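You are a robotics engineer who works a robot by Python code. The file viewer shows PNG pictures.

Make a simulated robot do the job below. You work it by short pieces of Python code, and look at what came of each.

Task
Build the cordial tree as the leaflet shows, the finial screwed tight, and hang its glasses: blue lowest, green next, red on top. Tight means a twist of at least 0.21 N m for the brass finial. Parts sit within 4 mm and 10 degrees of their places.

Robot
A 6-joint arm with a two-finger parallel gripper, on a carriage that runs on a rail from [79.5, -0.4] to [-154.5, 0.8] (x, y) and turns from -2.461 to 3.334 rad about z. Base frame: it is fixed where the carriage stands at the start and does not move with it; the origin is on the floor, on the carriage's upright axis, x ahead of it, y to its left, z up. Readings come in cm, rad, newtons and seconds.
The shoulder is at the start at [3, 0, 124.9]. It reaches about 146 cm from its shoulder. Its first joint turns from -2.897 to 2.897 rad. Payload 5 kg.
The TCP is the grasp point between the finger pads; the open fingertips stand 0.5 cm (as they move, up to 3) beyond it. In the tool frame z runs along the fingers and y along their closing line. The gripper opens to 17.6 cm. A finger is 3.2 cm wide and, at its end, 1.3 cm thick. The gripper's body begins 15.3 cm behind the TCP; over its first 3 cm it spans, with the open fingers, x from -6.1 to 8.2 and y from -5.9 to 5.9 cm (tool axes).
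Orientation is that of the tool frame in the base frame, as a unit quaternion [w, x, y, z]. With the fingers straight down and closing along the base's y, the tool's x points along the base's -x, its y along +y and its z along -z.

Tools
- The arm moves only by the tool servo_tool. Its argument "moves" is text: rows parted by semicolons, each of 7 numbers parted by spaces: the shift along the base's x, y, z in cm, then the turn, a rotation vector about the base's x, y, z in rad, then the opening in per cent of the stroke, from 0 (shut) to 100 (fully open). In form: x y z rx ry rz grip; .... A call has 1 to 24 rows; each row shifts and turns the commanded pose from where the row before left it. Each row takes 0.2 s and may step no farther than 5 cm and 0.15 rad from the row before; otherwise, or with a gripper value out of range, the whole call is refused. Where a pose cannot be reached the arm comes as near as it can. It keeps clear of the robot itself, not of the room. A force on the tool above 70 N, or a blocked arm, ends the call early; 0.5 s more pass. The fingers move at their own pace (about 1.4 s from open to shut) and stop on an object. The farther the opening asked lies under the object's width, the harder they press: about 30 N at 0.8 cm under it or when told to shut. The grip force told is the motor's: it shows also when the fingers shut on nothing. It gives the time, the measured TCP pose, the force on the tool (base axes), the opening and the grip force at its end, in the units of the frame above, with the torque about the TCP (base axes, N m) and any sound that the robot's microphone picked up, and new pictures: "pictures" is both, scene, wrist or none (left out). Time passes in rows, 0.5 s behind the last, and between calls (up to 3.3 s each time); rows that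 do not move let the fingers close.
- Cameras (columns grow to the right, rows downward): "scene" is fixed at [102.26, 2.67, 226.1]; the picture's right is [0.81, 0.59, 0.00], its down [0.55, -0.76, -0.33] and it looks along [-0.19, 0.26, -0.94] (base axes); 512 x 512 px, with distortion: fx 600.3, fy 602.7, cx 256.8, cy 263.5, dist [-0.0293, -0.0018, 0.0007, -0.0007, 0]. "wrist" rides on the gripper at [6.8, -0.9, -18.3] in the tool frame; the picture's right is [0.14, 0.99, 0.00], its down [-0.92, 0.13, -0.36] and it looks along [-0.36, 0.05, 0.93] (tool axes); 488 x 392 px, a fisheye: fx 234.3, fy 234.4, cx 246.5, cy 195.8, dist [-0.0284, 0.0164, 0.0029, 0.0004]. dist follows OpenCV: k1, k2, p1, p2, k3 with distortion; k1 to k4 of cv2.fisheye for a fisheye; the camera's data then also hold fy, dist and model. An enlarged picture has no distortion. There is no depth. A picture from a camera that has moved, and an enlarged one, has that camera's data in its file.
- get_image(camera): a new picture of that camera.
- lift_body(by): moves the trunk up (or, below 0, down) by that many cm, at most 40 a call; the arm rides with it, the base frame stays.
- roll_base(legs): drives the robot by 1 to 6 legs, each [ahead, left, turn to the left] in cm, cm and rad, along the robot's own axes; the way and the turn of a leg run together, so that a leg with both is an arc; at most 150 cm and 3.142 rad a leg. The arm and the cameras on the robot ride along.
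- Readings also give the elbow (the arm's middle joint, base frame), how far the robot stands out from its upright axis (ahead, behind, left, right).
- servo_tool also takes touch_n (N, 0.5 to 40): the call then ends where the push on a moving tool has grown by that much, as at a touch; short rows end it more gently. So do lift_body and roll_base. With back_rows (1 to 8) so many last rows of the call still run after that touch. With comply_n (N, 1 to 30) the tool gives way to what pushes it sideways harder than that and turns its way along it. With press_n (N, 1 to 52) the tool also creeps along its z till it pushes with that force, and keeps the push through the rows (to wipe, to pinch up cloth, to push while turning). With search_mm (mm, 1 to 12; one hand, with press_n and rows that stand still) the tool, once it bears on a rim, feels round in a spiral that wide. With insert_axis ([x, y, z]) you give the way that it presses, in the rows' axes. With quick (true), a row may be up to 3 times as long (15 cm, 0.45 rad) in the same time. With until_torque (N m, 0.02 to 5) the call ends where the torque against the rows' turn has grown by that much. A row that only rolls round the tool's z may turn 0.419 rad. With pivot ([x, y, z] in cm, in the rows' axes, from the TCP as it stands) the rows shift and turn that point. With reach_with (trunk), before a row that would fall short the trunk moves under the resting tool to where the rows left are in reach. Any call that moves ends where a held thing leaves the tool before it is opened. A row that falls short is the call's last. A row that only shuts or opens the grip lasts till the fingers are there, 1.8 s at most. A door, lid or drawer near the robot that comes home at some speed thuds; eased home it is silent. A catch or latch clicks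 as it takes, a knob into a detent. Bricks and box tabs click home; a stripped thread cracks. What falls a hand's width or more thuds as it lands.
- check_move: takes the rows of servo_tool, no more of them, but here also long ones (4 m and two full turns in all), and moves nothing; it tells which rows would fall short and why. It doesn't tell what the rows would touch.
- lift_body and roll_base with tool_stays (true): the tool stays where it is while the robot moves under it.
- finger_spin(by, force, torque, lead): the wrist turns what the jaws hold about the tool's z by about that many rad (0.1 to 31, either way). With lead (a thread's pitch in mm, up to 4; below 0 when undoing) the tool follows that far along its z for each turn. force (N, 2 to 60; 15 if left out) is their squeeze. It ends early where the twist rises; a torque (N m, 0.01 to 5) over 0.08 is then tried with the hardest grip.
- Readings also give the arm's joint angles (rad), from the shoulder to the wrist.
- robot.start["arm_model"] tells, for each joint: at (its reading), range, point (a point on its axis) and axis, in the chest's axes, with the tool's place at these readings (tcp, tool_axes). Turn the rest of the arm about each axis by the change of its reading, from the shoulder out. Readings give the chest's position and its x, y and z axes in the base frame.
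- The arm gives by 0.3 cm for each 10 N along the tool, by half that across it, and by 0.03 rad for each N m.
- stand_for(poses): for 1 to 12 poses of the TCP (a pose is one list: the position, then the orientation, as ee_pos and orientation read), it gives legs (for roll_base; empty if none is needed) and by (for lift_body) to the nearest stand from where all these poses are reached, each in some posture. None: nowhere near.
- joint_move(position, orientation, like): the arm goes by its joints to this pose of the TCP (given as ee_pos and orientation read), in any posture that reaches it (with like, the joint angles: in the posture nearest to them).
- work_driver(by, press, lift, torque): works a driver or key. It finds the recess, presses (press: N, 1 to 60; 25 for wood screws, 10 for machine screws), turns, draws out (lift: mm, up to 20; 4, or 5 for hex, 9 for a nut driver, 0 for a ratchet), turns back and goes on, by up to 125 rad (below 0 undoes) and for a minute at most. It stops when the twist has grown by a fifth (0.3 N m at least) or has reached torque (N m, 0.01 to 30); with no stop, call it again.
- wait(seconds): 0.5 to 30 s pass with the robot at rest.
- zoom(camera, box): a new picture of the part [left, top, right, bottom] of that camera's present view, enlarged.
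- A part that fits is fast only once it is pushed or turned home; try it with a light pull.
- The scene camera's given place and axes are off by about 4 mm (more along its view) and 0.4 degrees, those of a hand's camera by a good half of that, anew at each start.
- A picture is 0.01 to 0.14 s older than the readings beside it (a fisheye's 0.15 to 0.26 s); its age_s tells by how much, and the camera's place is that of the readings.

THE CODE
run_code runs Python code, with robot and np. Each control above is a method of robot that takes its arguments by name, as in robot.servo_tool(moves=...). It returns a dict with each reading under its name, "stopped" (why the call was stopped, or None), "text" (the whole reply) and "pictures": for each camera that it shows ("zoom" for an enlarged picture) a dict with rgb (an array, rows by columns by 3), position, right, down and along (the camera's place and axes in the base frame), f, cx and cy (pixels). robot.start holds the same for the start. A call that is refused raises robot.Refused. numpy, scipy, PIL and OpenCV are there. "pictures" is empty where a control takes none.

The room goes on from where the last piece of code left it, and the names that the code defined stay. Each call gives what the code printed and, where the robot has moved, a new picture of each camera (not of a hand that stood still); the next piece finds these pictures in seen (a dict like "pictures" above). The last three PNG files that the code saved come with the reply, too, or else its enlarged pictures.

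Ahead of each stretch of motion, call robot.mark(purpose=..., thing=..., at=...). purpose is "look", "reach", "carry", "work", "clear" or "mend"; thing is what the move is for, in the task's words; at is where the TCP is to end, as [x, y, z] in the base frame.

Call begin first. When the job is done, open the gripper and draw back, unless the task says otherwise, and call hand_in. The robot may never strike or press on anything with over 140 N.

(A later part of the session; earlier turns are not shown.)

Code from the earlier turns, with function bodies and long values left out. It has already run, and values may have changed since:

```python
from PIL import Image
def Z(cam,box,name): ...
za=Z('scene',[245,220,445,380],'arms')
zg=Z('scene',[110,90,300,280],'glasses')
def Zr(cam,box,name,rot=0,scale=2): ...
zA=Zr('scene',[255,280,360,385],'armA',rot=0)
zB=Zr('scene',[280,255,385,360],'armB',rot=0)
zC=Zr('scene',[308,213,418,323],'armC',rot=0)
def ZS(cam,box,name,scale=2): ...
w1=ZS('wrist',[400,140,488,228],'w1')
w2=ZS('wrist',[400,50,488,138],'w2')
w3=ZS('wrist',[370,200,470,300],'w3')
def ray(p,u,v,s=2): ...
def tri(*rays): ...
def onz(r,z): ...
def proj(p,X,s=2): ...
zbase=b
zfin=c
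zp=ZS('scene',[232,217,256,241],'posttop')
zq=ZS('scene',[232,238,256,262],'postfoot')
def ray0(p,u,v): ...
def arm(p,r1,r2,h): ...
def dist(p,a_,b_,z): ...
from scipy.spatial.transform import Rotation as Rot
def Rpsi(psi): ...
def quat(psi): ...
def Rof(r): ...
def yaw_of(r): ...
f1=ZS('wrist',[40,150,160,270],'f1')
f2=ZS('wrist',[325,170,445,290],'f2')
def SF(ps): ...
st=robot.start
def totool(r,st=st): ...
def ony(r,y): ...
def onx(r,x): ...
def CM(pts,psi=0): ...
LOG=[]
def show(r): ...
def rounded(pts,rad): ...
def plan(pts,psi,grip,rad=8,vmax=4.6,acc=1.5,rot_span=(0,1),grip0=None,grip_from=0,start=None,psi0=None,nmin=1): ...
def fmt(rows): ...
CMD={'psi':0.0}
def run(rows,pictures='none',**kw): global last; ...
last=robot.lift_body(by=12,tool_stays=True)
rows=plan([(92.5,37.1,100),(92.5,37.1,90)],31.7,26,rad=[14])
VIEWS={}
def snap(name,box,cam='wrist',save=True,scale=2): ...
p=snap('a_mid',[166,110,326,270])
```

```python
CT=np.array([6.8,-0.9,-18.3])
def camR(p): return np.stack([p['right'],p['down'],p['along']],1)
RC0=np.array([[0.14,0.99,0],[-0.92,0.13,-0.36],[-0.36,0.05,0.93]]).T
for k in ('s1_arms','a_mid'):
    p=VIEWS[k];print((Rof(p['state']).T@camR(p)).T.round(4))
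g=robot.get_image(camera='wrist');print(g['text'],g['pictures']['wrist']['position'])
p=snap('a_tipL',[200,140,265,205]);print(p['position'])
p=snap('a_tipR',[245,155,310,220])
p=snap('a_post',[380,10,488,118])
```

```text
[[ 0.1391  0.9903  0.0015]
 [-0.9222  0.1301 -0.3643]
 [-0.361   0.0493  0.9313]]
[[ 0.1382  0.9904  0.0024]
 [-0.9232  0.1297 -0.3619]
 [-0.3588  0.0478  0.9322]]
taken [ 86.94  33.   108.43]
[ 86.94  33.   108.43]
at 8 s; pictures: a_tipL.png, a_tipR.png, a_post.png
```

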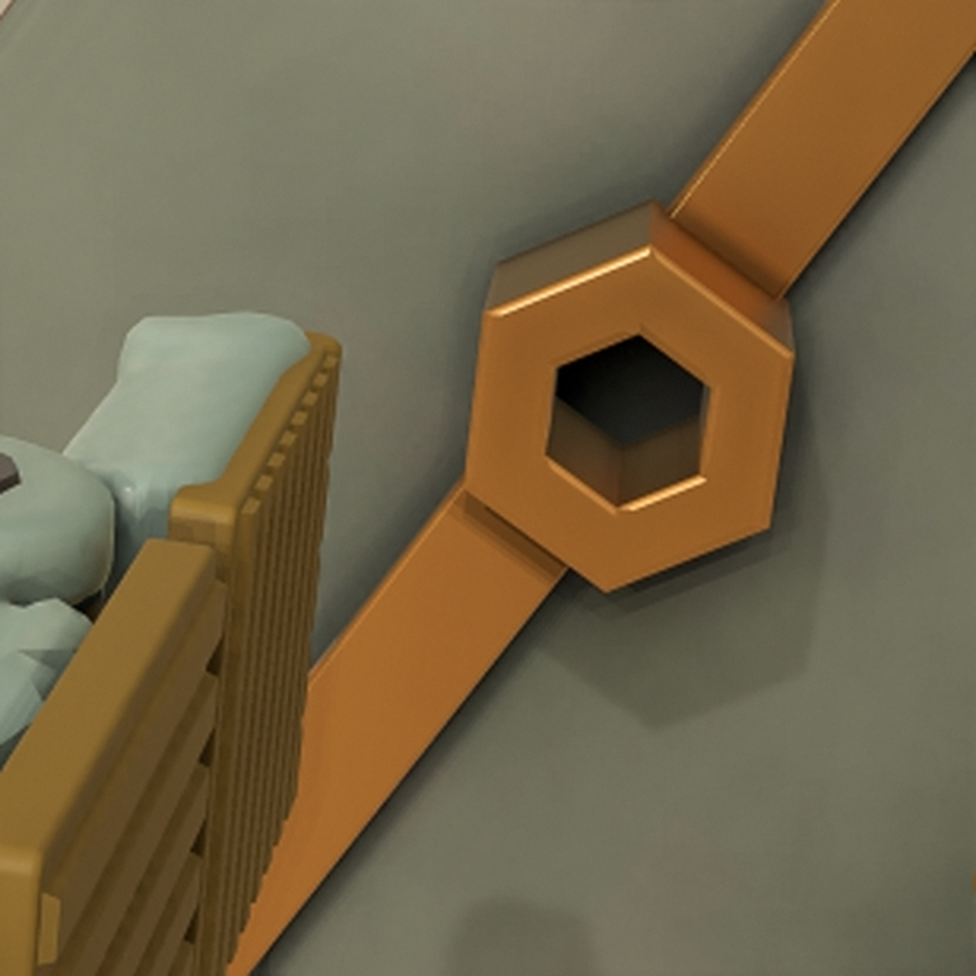

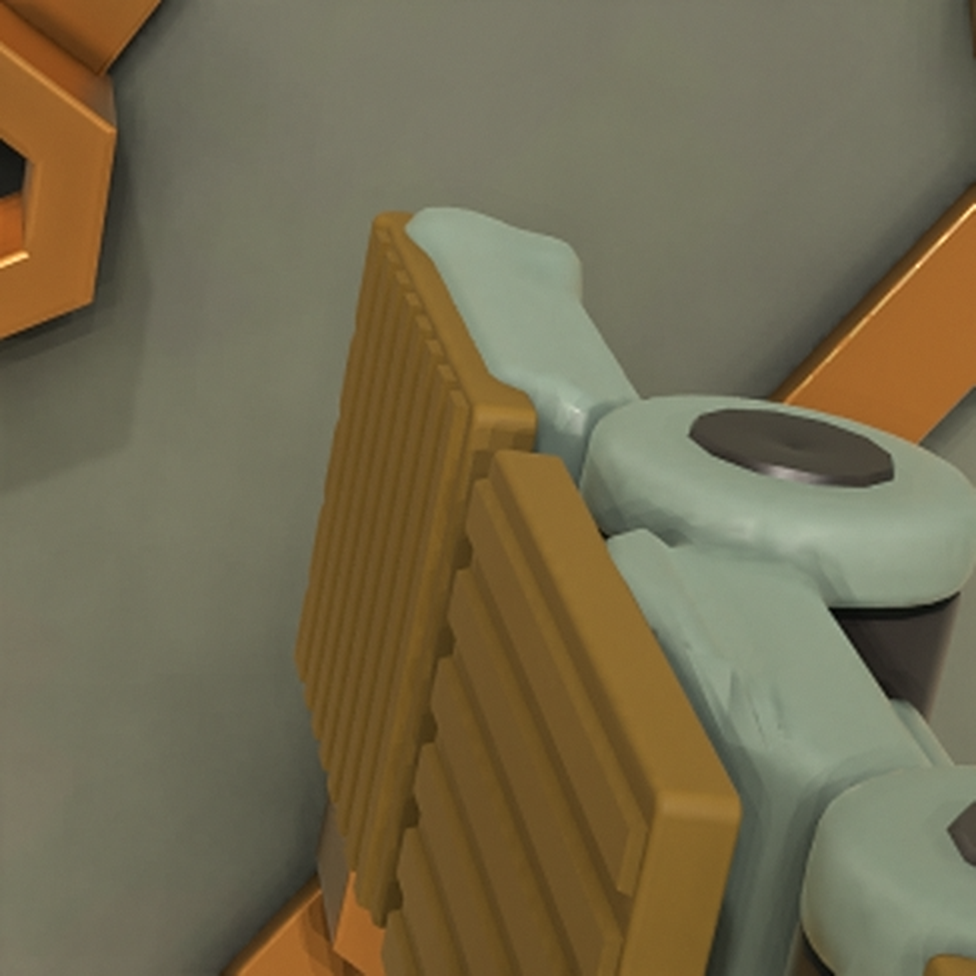

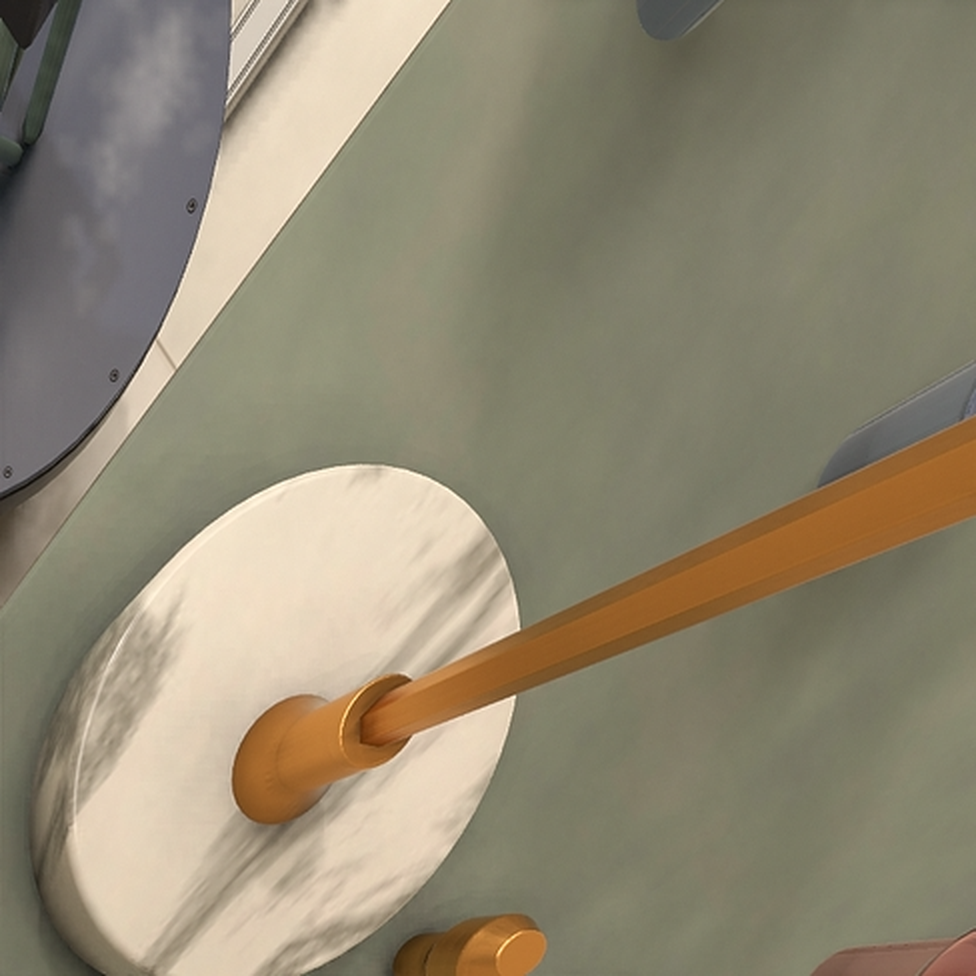

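```python
def ortho(M):
    U,_,Vt=np.linalg.svd(M);return U@Vt
RCs=[Rof(st).T@camR(f1)]+[Rof(VIEWS[k]['state']).T@camR(VIEWS[k]) for k in ('s1_arms','a_mid')]
RC=ortho(np.mean(RCs,0));print(RC.T.round(4))
def tray(p,u,v,s=2,RC_=None,CT_=None):
    u=(u+0.5)/s-0.5; v=(v+0.5)/s-0.5
    d=(RC if RC_ is None else RC_)@np.array([(u-p['cx'])/p['f'],(v-p['cy'])/p['f'],1]);return (CT if CT_ is None else CT_).copy(),d/np.linalg.norm(d)
L_,R_=VIEWS['a_tipL'],VIEWS['a_tipR']
for n,p,uv in [('L tip near',L_,(343,340)),('R tip near',R_,(373,216)),('R tip far',R_,(294,665)),('L base near',L_,(238,505)),('R base near',R_,(472,406)),('R base far',R_,(372,924))]:
    r_=tray(p,*uv);print(n,'on y',ony(r_,-2.295 if n[0]=='L' else 2.295).round(2),'on x',onx(r_,1.58 if 'near' in n else -1.58).round(2))
hubv=[(488,314),(651,247),(795,353),(770,529),(610,592),(465,487)]
for z in (81.0,81.25,81.5):
    H=np.array([onz(ray(L_,*uv),z) for uv in hubv]);print(z,H.mean(0).round(2),[np.linalg.norm(H[i]-H[i+3]).round(3) for i in range(3)],[np.degrees(np.arctan2(*(H[i]-H[i+3])[1::-1])).round(1) for i in range(3)])
print(tri(ray(L_,630,421),ray(zA,504,461)))
print(tri(ray(VIEWS['a_mid'],404,871),ray(zB,809,755)))
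print(tri(ray(VIEWS['a_post'],519,950),ray(zfin,391,672),ray(w1,590,524)))
print(tri(ray(VIEWS['a_post'],378,719),ray(zq,515,487),ray(w1,386,555)))
```

```text
[[ 0.1384  0.9904  0.0015]
 [-0.9223  0.1295 -0.364 ]
 [-0.3607  0.049   0.9314]]
L tip near on y [ 2.28 -2.3   0.29] on x [ 1.58 -2.51  3.16]
R tip near on y [1.22 2.3  4.56] on x [1.58 2.09 3.06]
R tip far on y [-2.12  2.3   4.42] on x [-1.58  2.1   3.04]
L base near on y [ 2.7  -2.3  -4.55] on x [ 1.58 -2.68 -0.8 ]
R base near on y [ 1.5   2.3  -0.62] on x [ 1.58  2.25 -0.87]
R base far on y [-1.65  2.3  -0.69] on x [-1.58  2.27 -0.83]
81.0 [92.71 36.89 81.  ] [np.float64(2.936), np.float64(2.933), np.float64(2.954)] [np.float64(-88.4), np.float64(-147.3), np.float64(152.3)]
81.25 [92.66 36.85 81.25] [np.float64(2.91), np.float64(2.906), np.float64(2.927)] [np.float64(-88.4), np.float64(-147.3), np.float64(152.3)]
81.5 [92.6  36.82 81.5 ] [np.float64(2.883), np.float64(2.879), np.float64(2.9)] [np.float64(-88.4), np.float64(-147.3), np.float64(152.3)]
(array([92.51, 36.82, 82.05]), [0.09, 0.09])
(array([104.47,  44.47,  79.88]), [0.05, 0.05])
(array([66.8 , 55.81, 83.36]), [0.31, 0.27, 0.14])
(array([69.06, 42.76, 86.63]), [0.27, 0.21, 0.12])
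at 8 s; pictures: none, as the robot has not moved
```

```python
from scipy import ndimage as ndi
from scipy.optimize import least_squares
def samp(img,uv):
    return np.stack([ndi.map_coordinates(img[...,c].astype(float),[uv[...,1],uv[...,0]],order=1,mode='nearest') for c in range(img.shape[2])],-1)
def rays(p,uv):
    d=np.outer((uv[:,0]-p['cx'])/p['f'],p['right'])+np.outer((uv[:,1]-p['cy'])/p['f'],p['down'])+p['along']
    return d/np.linalg.norm(d,axis=1,keepdims=True)
def orange(rgb):
    rgb=rgb.astype(float);return (rgb[...,0]-rgb[...,1])/(rgb.sum(-1)/3+15)
def fitring(p,c,z=79.45,r0=1.8,w=0.55):
    c=np.array(c[:2],float);O=orange(p['rgb'])[...,None]
    for it in range(4):
        th=np.linspace(0,2*np.pi,72,endpoint=False);rr=np.linspace(r0-w,r0+w,61)
        X=np.stack([c[0]+np.outer(np.cos(th),rr),c[1]+np.outer(np.sin(th),rr),np.full((72,61),z)],-1)
        uv=proj(p,X,1)
        if uv.min()<0 or uv.max()>p['rgb'].shape[0]-1: return None
        s=samp(O,uv)[...,0];g=ndi.gaussian_filter1d(s,2,axis=1,order=1)
        k=g.argmax(1);e=np.stack([c[0]+np.cos(th)*rr[k],c[1]+np.sin(th)*rr[k]],1)
        def res(x):
            d=e-x[:2];a=np.arctan2(d[:,1],d[:,0]);return np.linalg.norm(d,axis=1)-x[2]-x[3]*np.cos(2*a)-x[4]*np.sin(2*a)
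        o=least_squares(res,[*c,r0,0,0],loss='soft_l1',f_scale=0.02);c=o.x[:2]
    return np.r_[c,z],o.x[2],np.median(np.abs(o.fun))
RINGS=dict(A1=(82.44,36.78),A2=(102.54,37.36),B1=(84.37,44.74),B2=(104.47,44.62),C1=(86.52,53.54),C2=(103.17,64.88))
snap('a_r1',[262,72,352,182],save=False);snap('a_r2',[325,175,385,235],save=False);snap('a_r3',[205,230,260,285],save=False)
snap('a_sp',[425,100,488,175],save=True)
for n,p in [('zA',zA),('zB',zB),('zC',zC),('w1',w1),('w3',w3)]:
    p['state']=st;p['cam']='scene' if n[0]=='z' else 'wrist';VIEWS[n]=p
OBS=[]
for vn,names in dict(zA=['A1','A2'],zB=['B1','B2'],zC=['C1','C2'],w3=['A1','C1','C2'],s1_arms=['A1','A2','B1','B2','C1','C2'],a_r1=['A1','B1'],a_r2=['C1'],a_r3=['B2']).items():
    for n in names:
        f=fitring(VIEWS[vn],RINGS[n])
        print(vn,n,None if f is None else (f[0].round(3),round(f[1],3),round(f[2],3)))
        if f is not None and f[2]<0.05: OBS.append((vn,n,proj(VIEWS[vn],f[0],1)))
Image.fromarray(VIEWS['s1_arms']['rgb']).resize((976,976),Image.LANCZOS).save('s1_arms.png')
Image.fromarray(VIEWS['s1_base']['rgb']).resize((976,976),Image.LANCZOS).save('s1_base.png')
```

```text
zA A1 (array([82.442, 36.779, 79.45 ]), np.float64(1.782), np.float64(0.005))
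zA A2 (array([102.547,  37.351,  79.45 ]), np.float64(1.782), np.float64(0.007))
zB B1 (array([84.362, 44.771, 79.45 ]), np.float64(1.778), np.float64(0.006))
zB B2 (array([104.481,  44.618,  79.45 ]), np.float64(1.778), np.float64(0.007))
zC C1 (array([86.51 , 53.552, 79.45 ]), np.float64(1.774), np.float64(0.004))
zC C2 (array([103.158,  64.87 ,  79.45 ]), np.float64(1.766), np.float64(0.006))
w3 A1 (array([82.44 , 36.808, 79.45 ]), np.float64(1.701), np.float64(0.027))
w3 C1 (array([86.525, 53.194, 79.45 ]), np.float64(1.959), np.float64(0.092))
w3 C2 (array([102.996,  64.619,  79.45 ]), np.float64(1.865), np.float64(0.085))
s1_arms A1 (array([82.264, 36.8  , 79.45 ]), np.float64(1.729), np.float64(0.016))
s1_arms A2 (array([102.416,  37.38 ,  79.45 ]), np.float64(1.715), np.float64(0.014))
s1_arms B1 (array([84.172, 44.827, 79.45 ]), np.float64(1.719), np.float64(0.022))
s1_arms B2 (array([104.339,  44.669,  79.45 ]), np.float64(1.705), np.float64(0.014))
s1_arms C1 (array([86.289, 53.649, 79.45 ]), np.float64(1.733), np.float64(0.022))
s1_arms C2 (array([102.899,  64.914,  79.45 ]), np.float64(1.701), np.float64(0.032))
a_r1 A1 (array([82.494, 36.457, 79.45 ]), np.float64(1.821), np.float64(0.005))
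a_r1 B1 (array([84.375, 44.546, 79.45 ]), np.float64(1.804), np.float64(0.006))
a_r2 C1 (array([86.469, 53.386, 79.45 ]), np.float64(1.767), np.float64(0.007))
a_r3 B2 (array([104.697,  44.562,  79.45 ]), np.float64(1.767), np.float64(0.008))
at 8 s; pictures: a_sp.png, s1_arms.png, s1_base.png
```

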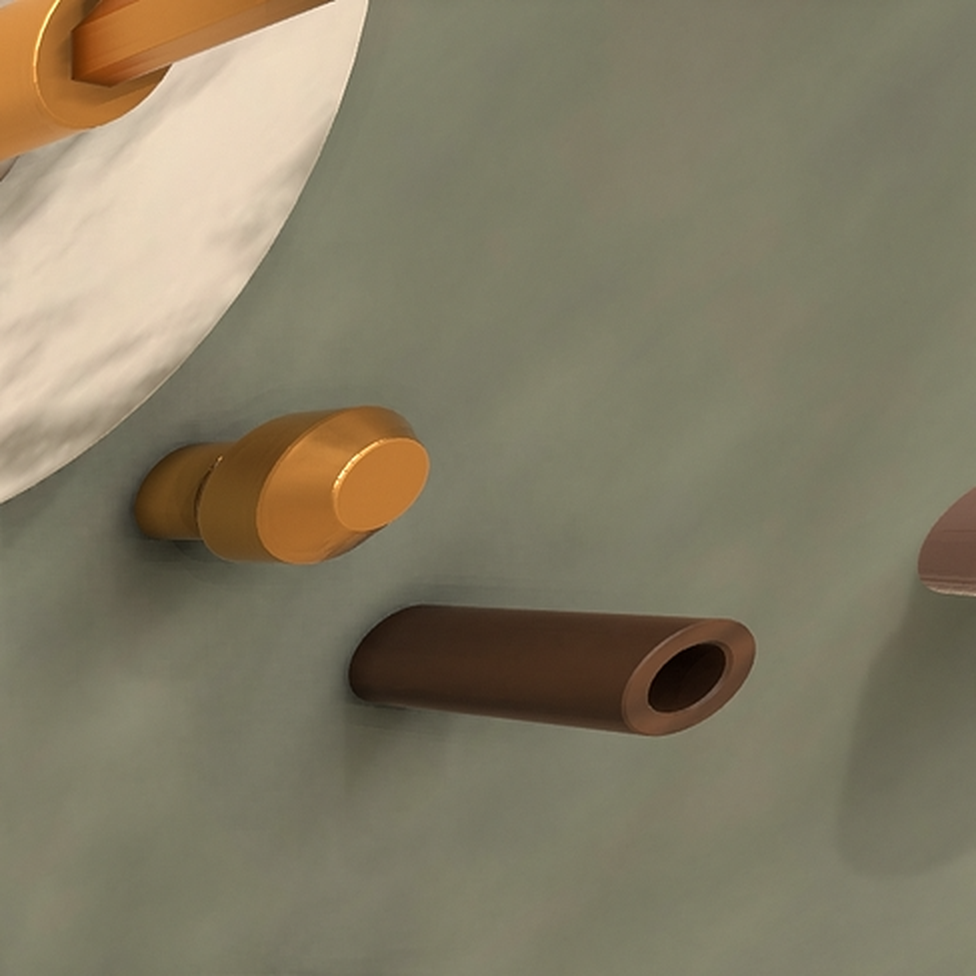

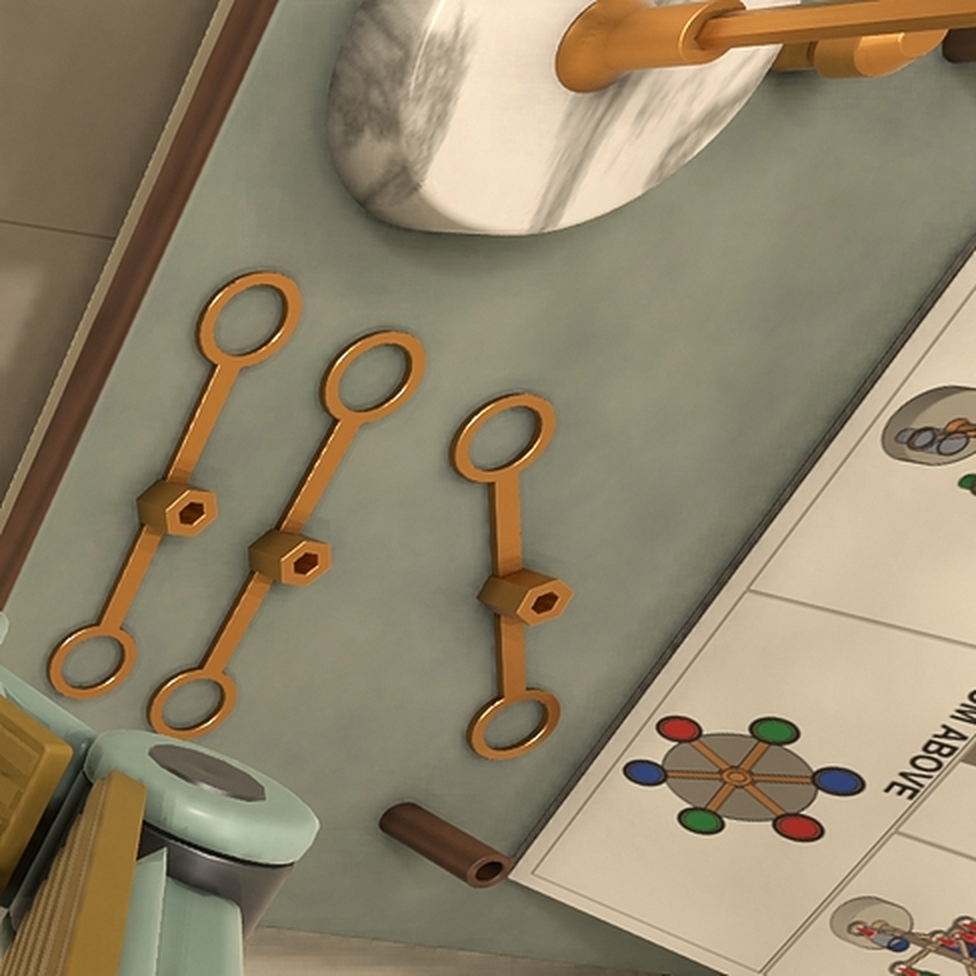

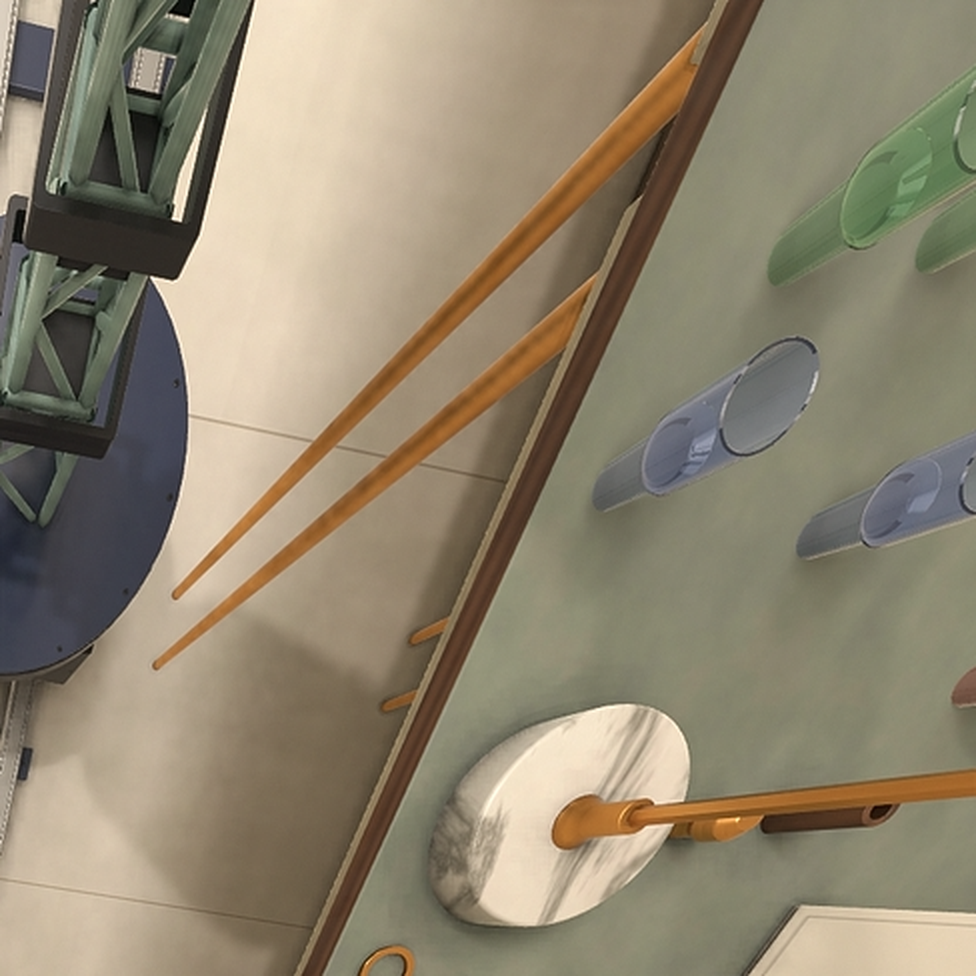

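```python
def add(vn,n,u,v,s=2,sig=1.0):
    OBS.append((vn,n,np.array([(u+0.5)/s-0.5,(v+0.5)/s-0.5]),sig))
OBS=[o if len(o)==4 else (*o,0.6) for o in OBS]
for n,p in [('zfin',zfin),('zq',zq),('zp',zp),('zbase',zbase),('zg',zg),('w2',w2),('f1',f1),('f2',f2)]:
    p['state']=st;p['cam']='scene' if n[0]=='z' else 'wrist';VIEWS[n]=p
add('zfin','fin',391,672);add('w1','fin',590,524);add('a_sp','fin',382,485)
add('zfin','sp1',550,338);add('w1','sp1',792,524);add('a_sp','sp1',688,678)
add('zq','collar',515,487,sig=2);add('w1','collar',386,555);add('a_post','collar',378,720,sig=1.5);add('s1_base','collar',638,814);add('s1_arms','collar',712,31,sig=1.5)
add('zA','hubA',504,461);add('s1_arms','hubA',192,513);add('a_tipL','hubA',630,421)
add('zB','hubB',490,511);add('s1_arms','hubB',306,563)
add('zC','hubC',513,472);add('s1_arms','hubC',545,602);add('w3','hubC',471,480)
add('zg','blue1',138,360,1);add('w2','blue1',531,835);add('s1_base','blue1',769,395)
add('s1_arms','sp2',488,869);add('za' if False else 'zsp2','sp2',461,220,1)
za['state']=st;za['cam']='scene';VIEWS['zsp2']=za
PTS={k:np.r_[v,79.45] for k,v in RINGS.items()}
PTS.update(fin=[66.85,56.08,83.26],sp1=[65.34,64.18,84.28],collar=[69.05,42.96,86.56],hubA=[92.5,37.1,81.25],hubB=[94.4,44.7,81.25],hubC=[94.8,59.2,81.25],blue1=[47.83,36.3,86.16],sp2=[111,62,84.3])
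# finger observations: view, (u,v), sx, sy, gap, depth key
FOBS=[('f1',(904,213),1,-1,17.58,'o'),('f1',(909,376),-1,-1,17.58,'o'),('f2',(92,203),1,1,17.58,'o'),('f2',(46,354),-1,1,17.58,'o'),
('a_tipL',(343,340),1,-1,4.59,'m'),('a_tipR',(373,216),1,1,4.59,'m'),('a_tipR',(294,665),-1,1,4.59,'m')]
LEVEL=[['A1','A2','B1','B2','C1','C2'],['hubA','hubB','hubC'],['sp1','sp2']]
def pkey(p): return tuple(np.round(p['position'],2))
def BA(verbose=True):
    global CAL
    names=sorted({o[1] for o in OBS});keys=sorted({pkey(VIEWS[o[0]]) for o in OBS if VIEWS[o[0]]['cam']=='wrist'})
    dk=sorted({f[5] for f in FOBS})
    x0=np.r_[np.zeros(12),np.zeros(6*len(keys)),np.concatenate([np.array(PTS[n],float) for n in names]),1.55,0,np.full(len(dk),2.0)]
    def un(x):
        i=12+6*len(keys)
        return x[:6],x[6:12],{k:x[12+6*j:18+6*j] for j,k in enumerate(keys)},{n:x[i+3*j:i+3*j+3] for j,n in enumerate(names)},x[i+3*len(names):]
    def res(x):
        s,w,E,P,F=un(x);out=[s[:3]/[0.4,0.4,0.7],s[3:]/0.007,w[:3]/0.22,w[3:]/0.004]
        for e in E.values(): out+=[e[:3]/0.07,e[3:]/0.0012]
        for vn,n,uv,sig in OBS:
            p=VIEWS[vn];R=ortho(camR(p));c=s if p['cam']=='scene' else w
            o=p['position']+R@c[:3];R=R@Rot.from_rotvec(c[3:]).as_matrix()
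            if p['cam']=='wrist':
                e=E[pkey(p)];o=o+e[:3];R=Rot.from_rotvec(e[3:]).as_matrix()@R
            X=R.T@(P[n]-o);out.append((np.array([X[0]/X[2]*p['f']+p['cx'],X[1]/X[2]*p['f']+p['cy']])-uv)/sig)
        o=CT+RC@w[:3];R=RC@Rot.from_rotvec(w[3:]).as_matrix()
        for vn,uv,sx,sy,gap,k in FOBS:
            p=VIEWS[vn];X=R.T@(np.array([sx*F[0],sy*(gap/2+F[1]),F[2+dk.index(k)]])-o)
            out.append((np.array([X[0]/X[2]*p['f']+p['cx'],X[1]/X[2]*p['f']+p['cy']])-((np.array(uv)+0.5)/2-0.5))/(p['f']*0.0015))
        out.append([F[1]/0.05,(F[0]-1.57)/0.04])
        for L in LEVEL:
            z=np.array([P[n][2] for n in L if n in P]);out.append((z-z.mean())/0.02)
        return np.concatenate(out)
    o=least_squares(res,x0,loss='soft_l1',f_scale=2)
    s,w,E,P,F=un(o.x);PTS.update(P)
    cov=np.linalg.inv(o.jac.T@o.jac);sd=np.sqrt(np.diag(cov))
    CAL=dict(s=s,w=w,E=E,CT=CT+RC@w[:3],RC=RC@Rot.from_rotvec(w[3:]).as_matrix())
    if verbose:
        print('cost',o.cost,'n',len(o.fun)-len(x0));print('scene',s.round(4));print('wrist',w.round(4),sd[6:12].round(4),'CT',CAL['CT'].round(3));print('fingers',dk,F.round(2))
        for k in keys: print(k,E[k].round(4))
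        sP=un(sd)[3]
        for n in names: print(n,P[n].round(2),sP[n].round(2))
BA()
```

```text
cost 13.155154548880368 n 63
scene [ 0.108  -0.1135 -0.0721 -0.001  -0.0015 -0.0056]
wrist [ 2.015e-01 -2.600e-02  7.800e-03 -4.100e-03 -2.000e-04  4.000e-04] [0.039  0.0906 0.1979 0.0022 0.0016 0.0013] CT [  6.849  -0.703 -18.283]
fingers ['m', 'o'] [ 1.58 -0.01  2.95  0.56]
(np.float64(60.78), np.float64(-11.96), np.float64(129.53)) [ 0.0013 -0.0281 -0.0254 -0.0005 -0.0003  0.0007]
(np.float64(82.11), np.float64(-12.16), np.float64(129.6)) [ 0.0177  0.0134 -0.0043  0.0004 -0.0007  0.0003]
(np.float64(86.94), np.float64(33.0), np.float64(108.43)) [-0.0199  0.0099  0.028  -0.      0.0006 -0.002 ]
A1 [82.47 36.64 79.88] [0.08 0.08 0.25]
A2 [102.52  37.32  79.88] [0.1  0.1  0.25]
B1 [84.35 44.61 79.89] [0.08 0.1  0.25]
B2 [104.42  44.6   79.89] [0.11 0.1  0.25]
C1 [86.44 53.35 79.88] [0.09 0.12 0.25]
C2 [102.98  64.76  79.88] [0.12 0.15 0.25]
blue1 [48.   35.89 86.62] [0.14 0.16 0.29]
collar [69.09 42.8  86.74] [0.09 0.1  0.25]
fin [66.9  55.78 83.6 ] [0.11 0.13 0.26]
hubA [92.49 37.01 81.63] [0.08 0.08 0.25]
hubB [94.35 44.61 81.63] [0.1  0.11 0.26]
hubC [94.71 59.09 81.63] [0.11 0.14 0.26]
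sp1 [65.28 63.86 84.58] [0.11 0.15 0.26]
sp2 [110.49  62.12  84.57] [0.14 0.18 0.26]
at 8 s; pictures: none, as the robot has not moved
```

```python
def here():
    p=robot.get_image(camera='wrist')['pictures']['wrist']
    R=ortho(camR(p))@RC.T;P=p['position']-R@CT
    return P,R
def rep():
    P,R=here();tilt=Rot.from_matrix(R@Rpsi(np.degrees(np.arctan2(-R[0,1],R[1,1]))).T).as_rotvec()
    print('cam-tcp',P.round(3),'yaw %.2f'%np.degrees(np.arctan2(-R[0,1],R[1,1])),'tilt',tilt[:2].round(4),'read',last['ee_pos'])
    return P,R
def cray(p,u,v,s=2):
    u=(u+0.5)/s-0.5; v=(v+0.5)/s-0.5
    R=ortho(camR(p));c=CAL['s'] if p['cam']=='scene' else CAL['w']
    o=p['position']+R@c[:3];R=R@Rot.from_rotvec(c[3:]).as_matrix()
    if p['cam']=='wrist' and pkey(p) in CAL['E']:
        e=CAL['E'][pkey(p)];o=o+e[:3];R=Rot.from_rotvec(e[3:]).as_matrix()@R
    d=R@np.array([(u-p['cx'])/p['f'],(v-p['cy'])/p['f'],1]);return o,d/np.linalg.norm(d)
def ctray(p,u,v,s=2): return tray(p,u,v,s,CAL['RC'],CAL['CT'])
P,R=rep()
robot.mark(purpose='reach',thing='lowest arm',at=[92.49,37.01,83.5])
rows=plan([(92.49,37.01,87),(92.49,37.01,83.5)],31.85,26,rad=[2],start=P,vmax=2.2,acc=1.0)
r=run(rows)
P,R=rep()
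p=snap('a2_hub',[205,150,290,235])
snap('a2_r1',[270,60,380,190],save=False);
```

```text
cam-tcp [92.235 37.272 90.109] yaw 31.78 tilt [-0.0041  0.0006] read [92.21, 37.12, 90.14]
t 9.4 pos [92.76, 36.96, 83.52] yaw 31.69 q [0.0, -0.273, 0.962, -0.001] F [0.5, -0.9, 0.0] T [0.03, -0.02, 0.02] gap 4.59 gf 0.1 stop None
   joints allow a turn about the tool's z of [2.967, -2.967]
cam-tcp [92.862 36.922 83.48 ] yaw 31.67 tilt [-0.0024  0.0018] read [92.76, 36.96, 83.52]
at 9 s; pictures: scene, wrist, a2_hub.png
```

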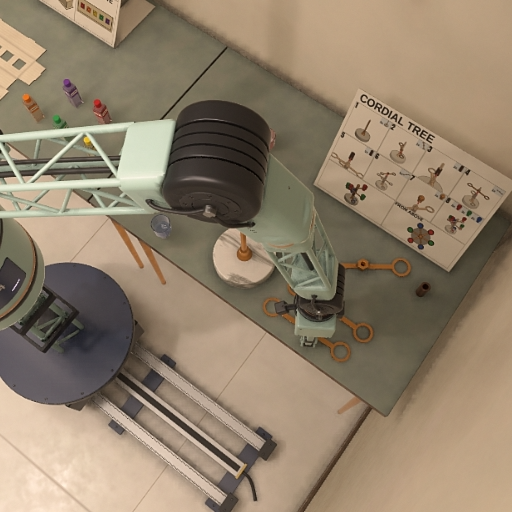

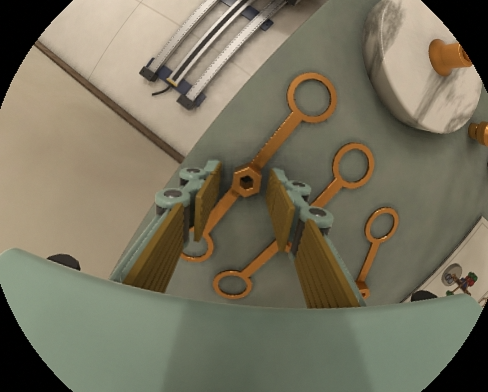

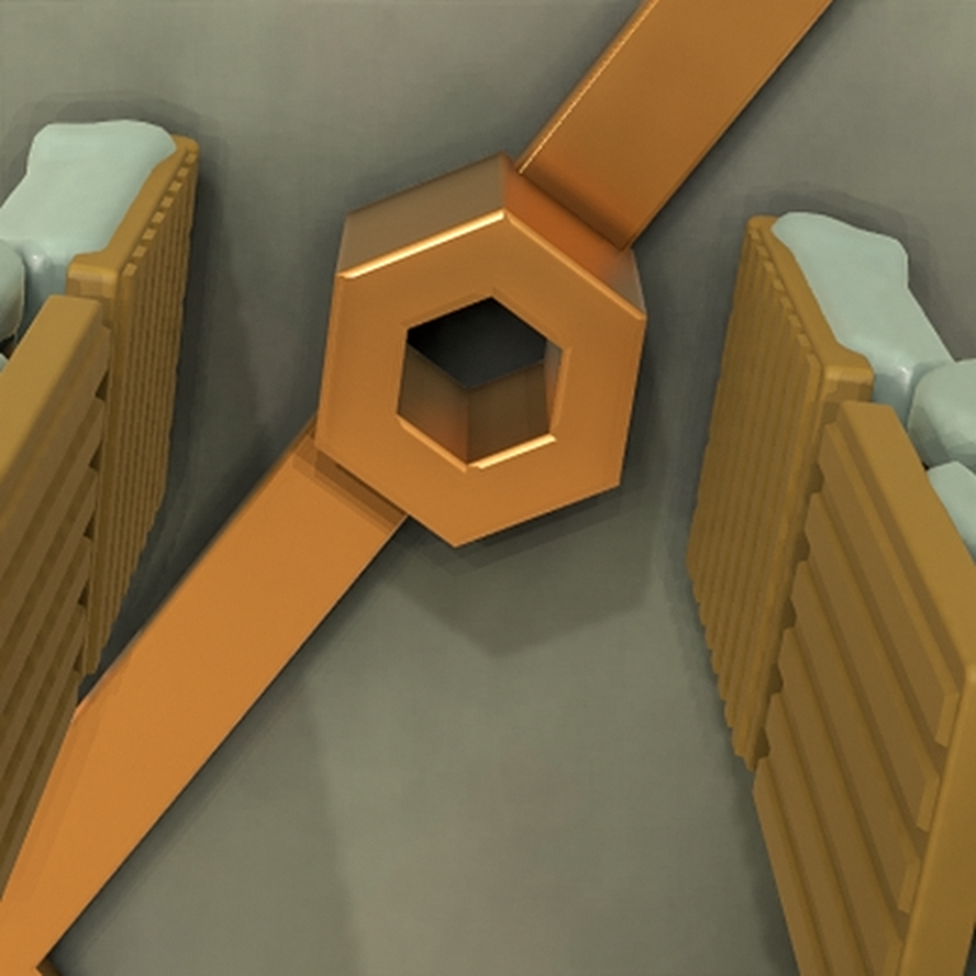

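```python
p=VIEWS['a2_hub']
hv=[(338,277),(505,210),(646,318),(620,485),(457,547),(314,449)]
H=np.array([onz(cray(p,*uv),81.65) for uv in hv]);c_=H.mean(0);print(c_,[np.linalg.norm(H[i]-H[i+3]).round(3) for i in range(3)])
def cproj(p,X,s=2):
    R=ortho(camR(p));c=CAL['s'] if p['cam']=='scene' else CAL['w']
    o=p['position']+R@c[:3];R=R@Rot.from_rotvec(c[3:]).as_matrix()
    if p['cam']=='wrist' and pkey(p) in CAL['E']:
        e=CAL['E'][pkey(p)];o=o+e[:3];R=Rot.from_rotvec(e[3:]).as_matrix()@R
    X=(np.array(X,float)-o)@R
    return np.stack([(X[...,0]/X[...,2]*p['f']+p['cx']+0.5)*s-0.5,(X[...,1]/X[...,2]*p['f']+p['cy']+0.5)*s-0.5],-1)
add('a2_hub','hubA',*cproj(p,c_),sig=1.0)
snap('a2_r2',[350,195,415,255],save=False);snap('a2_r3',[200,255,265,312],save=False)
def addring(vn,n):
    f=fitring(VIEWS[vn],PTS[n],z=PTS[n][2]);print(vn,n,None if f is None else (f[0].round(3),round(f[1],3),round(f[2],3)))
    if f is not None and f[2]<0.03: OBS.append((vn,n,proj(VIEWS[vn],f[0],1),0.6))
for vn,n in [('a2_r1','A1'),('a2_r1','B1'),('a2_r2','C1'),('a2_r3','B2')]: addring(vn,n)
BA()
P,R=here();e=CAL['E'][pkey(p)];P=P+e[:3]
print('hub in tool',R.T@(PTS['hubA']-P),'ring level in tool',(R.T@(np.r_[PTS['hubA'][:2],PTS['A1'][2]]-P))[2])
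```

```text
[92.56319818 37.00112851 81.65      ] [np.float64(2.882), np.float64(2.887), np.float64(2.905)]
a2_r1 A1 (array([82.6  , 36.482, 79.883]), np.float64(1.79), np.float64(0.004))
a2_r1 B1 (array([84.512, 44.431, 79.886]), np.float64(1.76), np.float64(0.006))
a2_r2 C1 (array([86.64 , 53.16 , 79.884]), np.float64(1.718), np.float64(0.01))
a2_r3 B2 (array([104.516,  44.298,  79.886]), np.float64(1.714), np.float64(0.01))
cost 16.70605502135575 n 73
scene [ 0.1022 -0.0851 -0.1074 -0.0009 -0.0011 -0.0038]
wrist [ 0.2123 -0.0364  0.005  -0.0046 -0.0006  0.0004] [0.0355 0.0898 0.1978 0.0021 0.0014 0.0013] CT [  6.861  -0.694 -18.282]
fingers ['m', 'o'] [ 1.58 -0.01  2.94  0.55]
(np.float64(60.78), np.float64(-11.96), np.float64(129.53)) [ 0.004  -0.0229 -0.0184 -0.0003 -0.0002  0.0004]
(np.float64(82.11), np.float64(-12.16), np.float64(129.6)) [ 0.0217  0.0154  0.0042  0.0005 -0.0004 -0.0004]
(np.float64(86.94), np.float64(33.0), np.float64(108.43)) [ 0.0098  0.01    0.0223  0.0001  0.0008 -0.0042]
(np.float64(87.58), np.float64(32.63), np.float64(101.8)) [-0.0379 -0.0062 -0.0098 -0.0002 -0.0007  0.0017]
A1 [82.51 36.65 79.87] [0.06 0.06 0.23]
A2 [102.57  37.29  79.88] [0.08 0.08 0.24]
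B1 [84.4  44.62 79.88] [0.07 0.07 0.24]
B2 [104.48  44.56  79.88] [0.09 0.08 0.23]
C1 [86.51 53.37 79.88] [0.07 0.09 0.24]
C2 [103.07  64.74  79.87] [0.1  0.12 0.24]
blue1 [48.01 35.98 86.54] [0.13 0.16 0.28]
collar [69.13 42.84 86.71] [0.08 0.09 0.24]
fin [66.96 55.85 83.56] [0.09 0.11 0.25]
hubA [92.53 37.   81.63] [0.07 0.06 0.24]
hubB [94.4  44.6  81.63] [0.08 0.09 0.24]
hubC [94.79 59.08 81.63] [0.09 0.12 0.24]
sp1 [65.35 63.93 84.55] [0.1  0.13 0.25]
sp2 [110.57  62.12  84.54] [0.12 0.16 0.25]
hub in tool [0.20219773 0.22992835 1.83877588] ring level in tool 3.595855266019543
at 9 s; pictures: 113_zoom.png, 114_zoom.png
```

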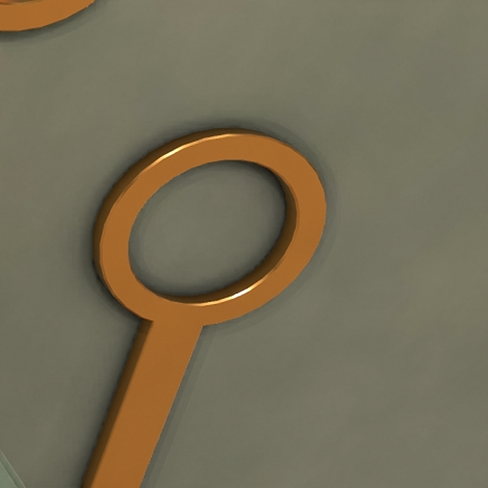

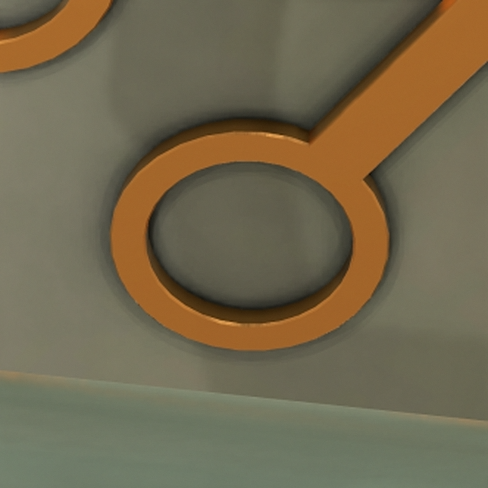

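```python
CMD['pos']=np.array([92.81,36.93,83.49])
def run(rows,pictures='none',**kw):
    global last
    for i in range(0,len(rows),24):
        part=rows[i:i+24]
        r=robot.servo_tool(moves=fmt(part),pictures=pictures,**kw)
        CMD['psi']+=np.degrees(sum(x[5] for x in part));CMD['pos']=CMD['pos']+np.sum([x[:3] for x in part],0)
        last=r;LOG.append(r);show(r)
        if r['stopped'] or 'comply_n' in kw or 'press_n' in kw:
            print(r['text']);CMD['pos']=np.array(r['ee_pos'],float);CMD['psi']=yaw_of(r)
        if r['stopped']: break
    return r
def go(pts,psi,grip,kw={},**k):
    rows=plan(pts,psi,grip,start=CMD['pos'],**k);return run(rows,**kw)
robot.mark(purpose='reach',thing='lowest arm',at=[92.53,37.0,83.49])
r=run([[-0.28,0.08,0,0,0,0,20],[0,0,0,0,0,0,9]])
p=snap('a3_hub',[205,150,290,235])
```

```text
t 10.2 pos [92.36, 36.96, 83.35] yaw 31.69 q [0.001, -0.273, 0.962, -0.001] F [0.2, -0.4, -0.4] T [0.01, -0.12, -0.04] gap 2.47 gf 25.5 stop None
   joints allow a turn about the tool's z of [2.967, -2.967]
at 10 s; pictures: scene, wrist, a3_hub.png
```

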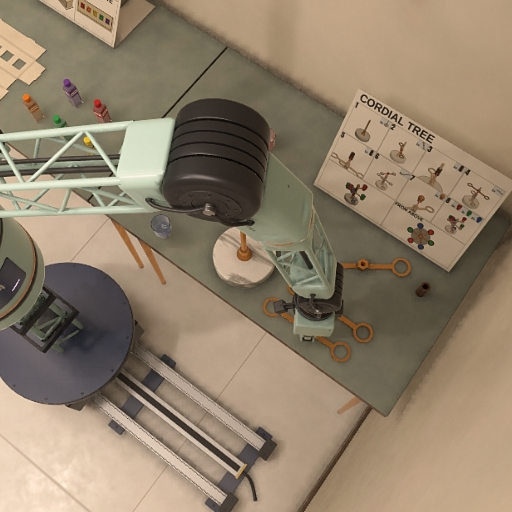

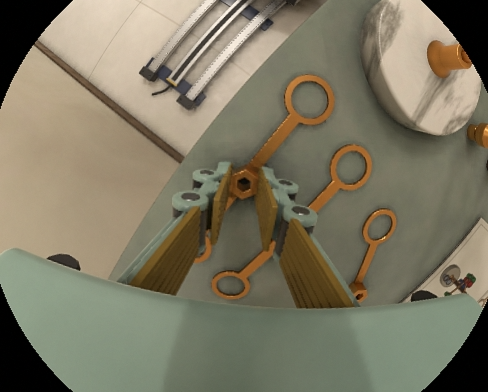

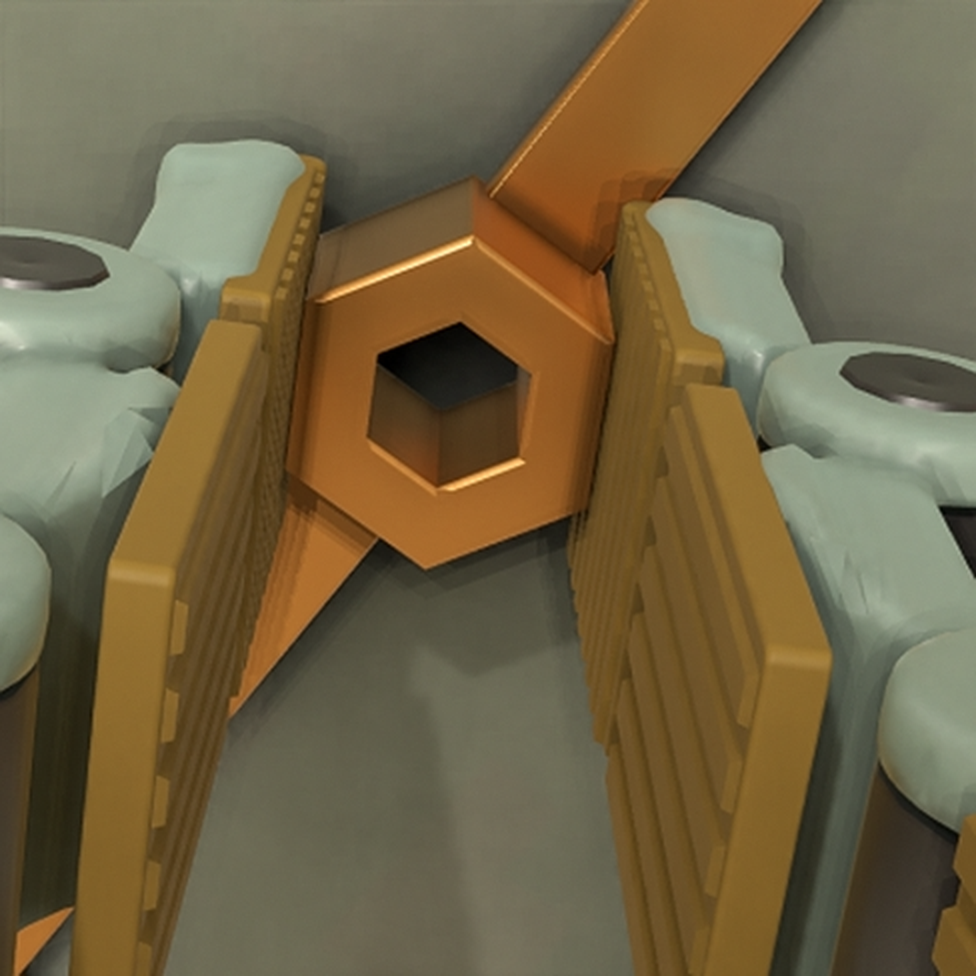

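```python
rep()
snap('a3_r1',[270,60,350,140],save=False)
robot.mark(purpose='carry',thing='lowest arm',at=[72.1,42.85,109.6])
rows=plan([(92.5,37.0,110.5),(72.1,42.85,109.6)],0.7,9,rad=[9],start=CMD['pos'],rot_span=(0.25,1),vmax=4.2,acc=1.2)
print(len(rows),robot.check_move(moves=fmt(rows))['text'])
r=run(rows)
rep()
p=snap('h1',[200,115,300,215])
```

```text
cam-tcp [92.461 36.877 83.472] yaw 31.81 tilt [-0.0023 -0.0004] read [92.36, 36.96, 83.35]
14 every row is in reach
t 13.5 pos [71.85, 42.7, 109.39] yaw 0.69 q [-0.002, -0.006, 1.0, -0.001] F [-0.4, 0.8, -1.7] T [0.02, 0.01, 0.05] gap 2.47 gf 25.7 stop None
   joints allow a turn about the tool's z of [2.269, -3.665]
cam-tcp [ 71.952  42.614 109.541] yaw 0.65 tilt [-0.0007  0.0043] read [71.85, 42.7, 109.39]
at 13 s; pictures: scene, wrist, h1.png
```

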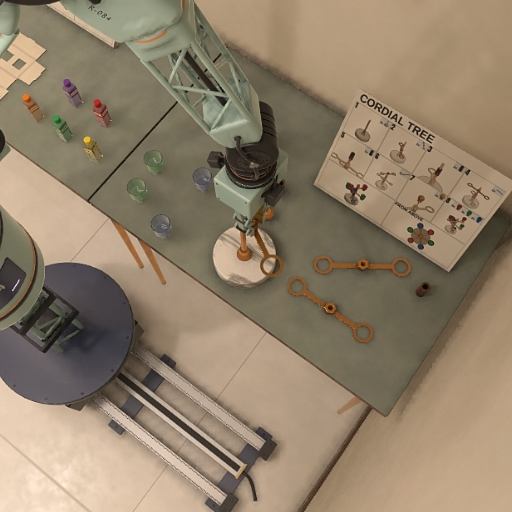

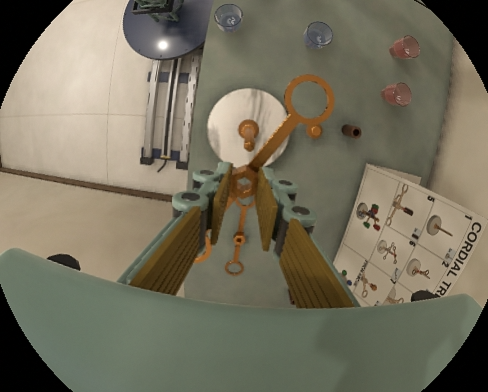

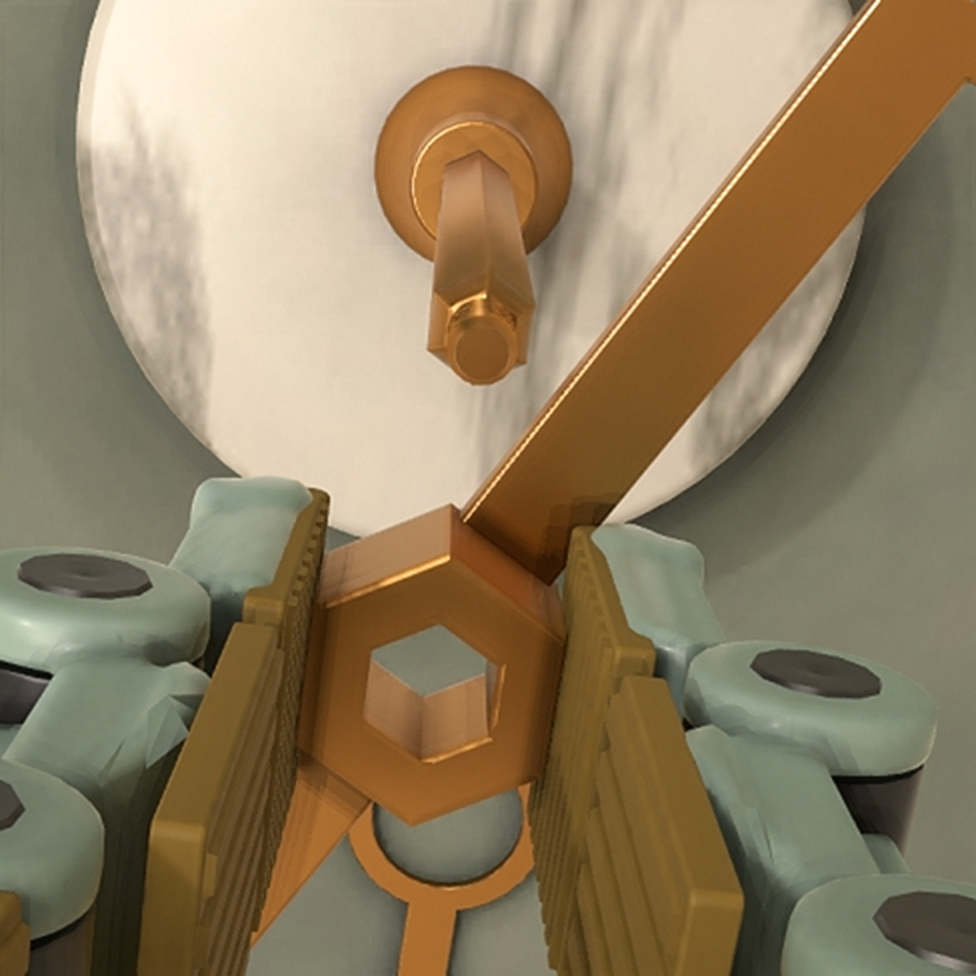

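```python
snap('h1_post',[230,118,268,156])
snap('h1_hub',[222,162,267,207])
snap('h1_sp',[300,105,372,177])
snap('h1_ring',[275,65,345,135],save=False)
snap('h1_B',[215,190,265,280],save=False)
```

```text
at 13 s; pictures: h1_post.png, h1_hub.png, h1_sp.png
```

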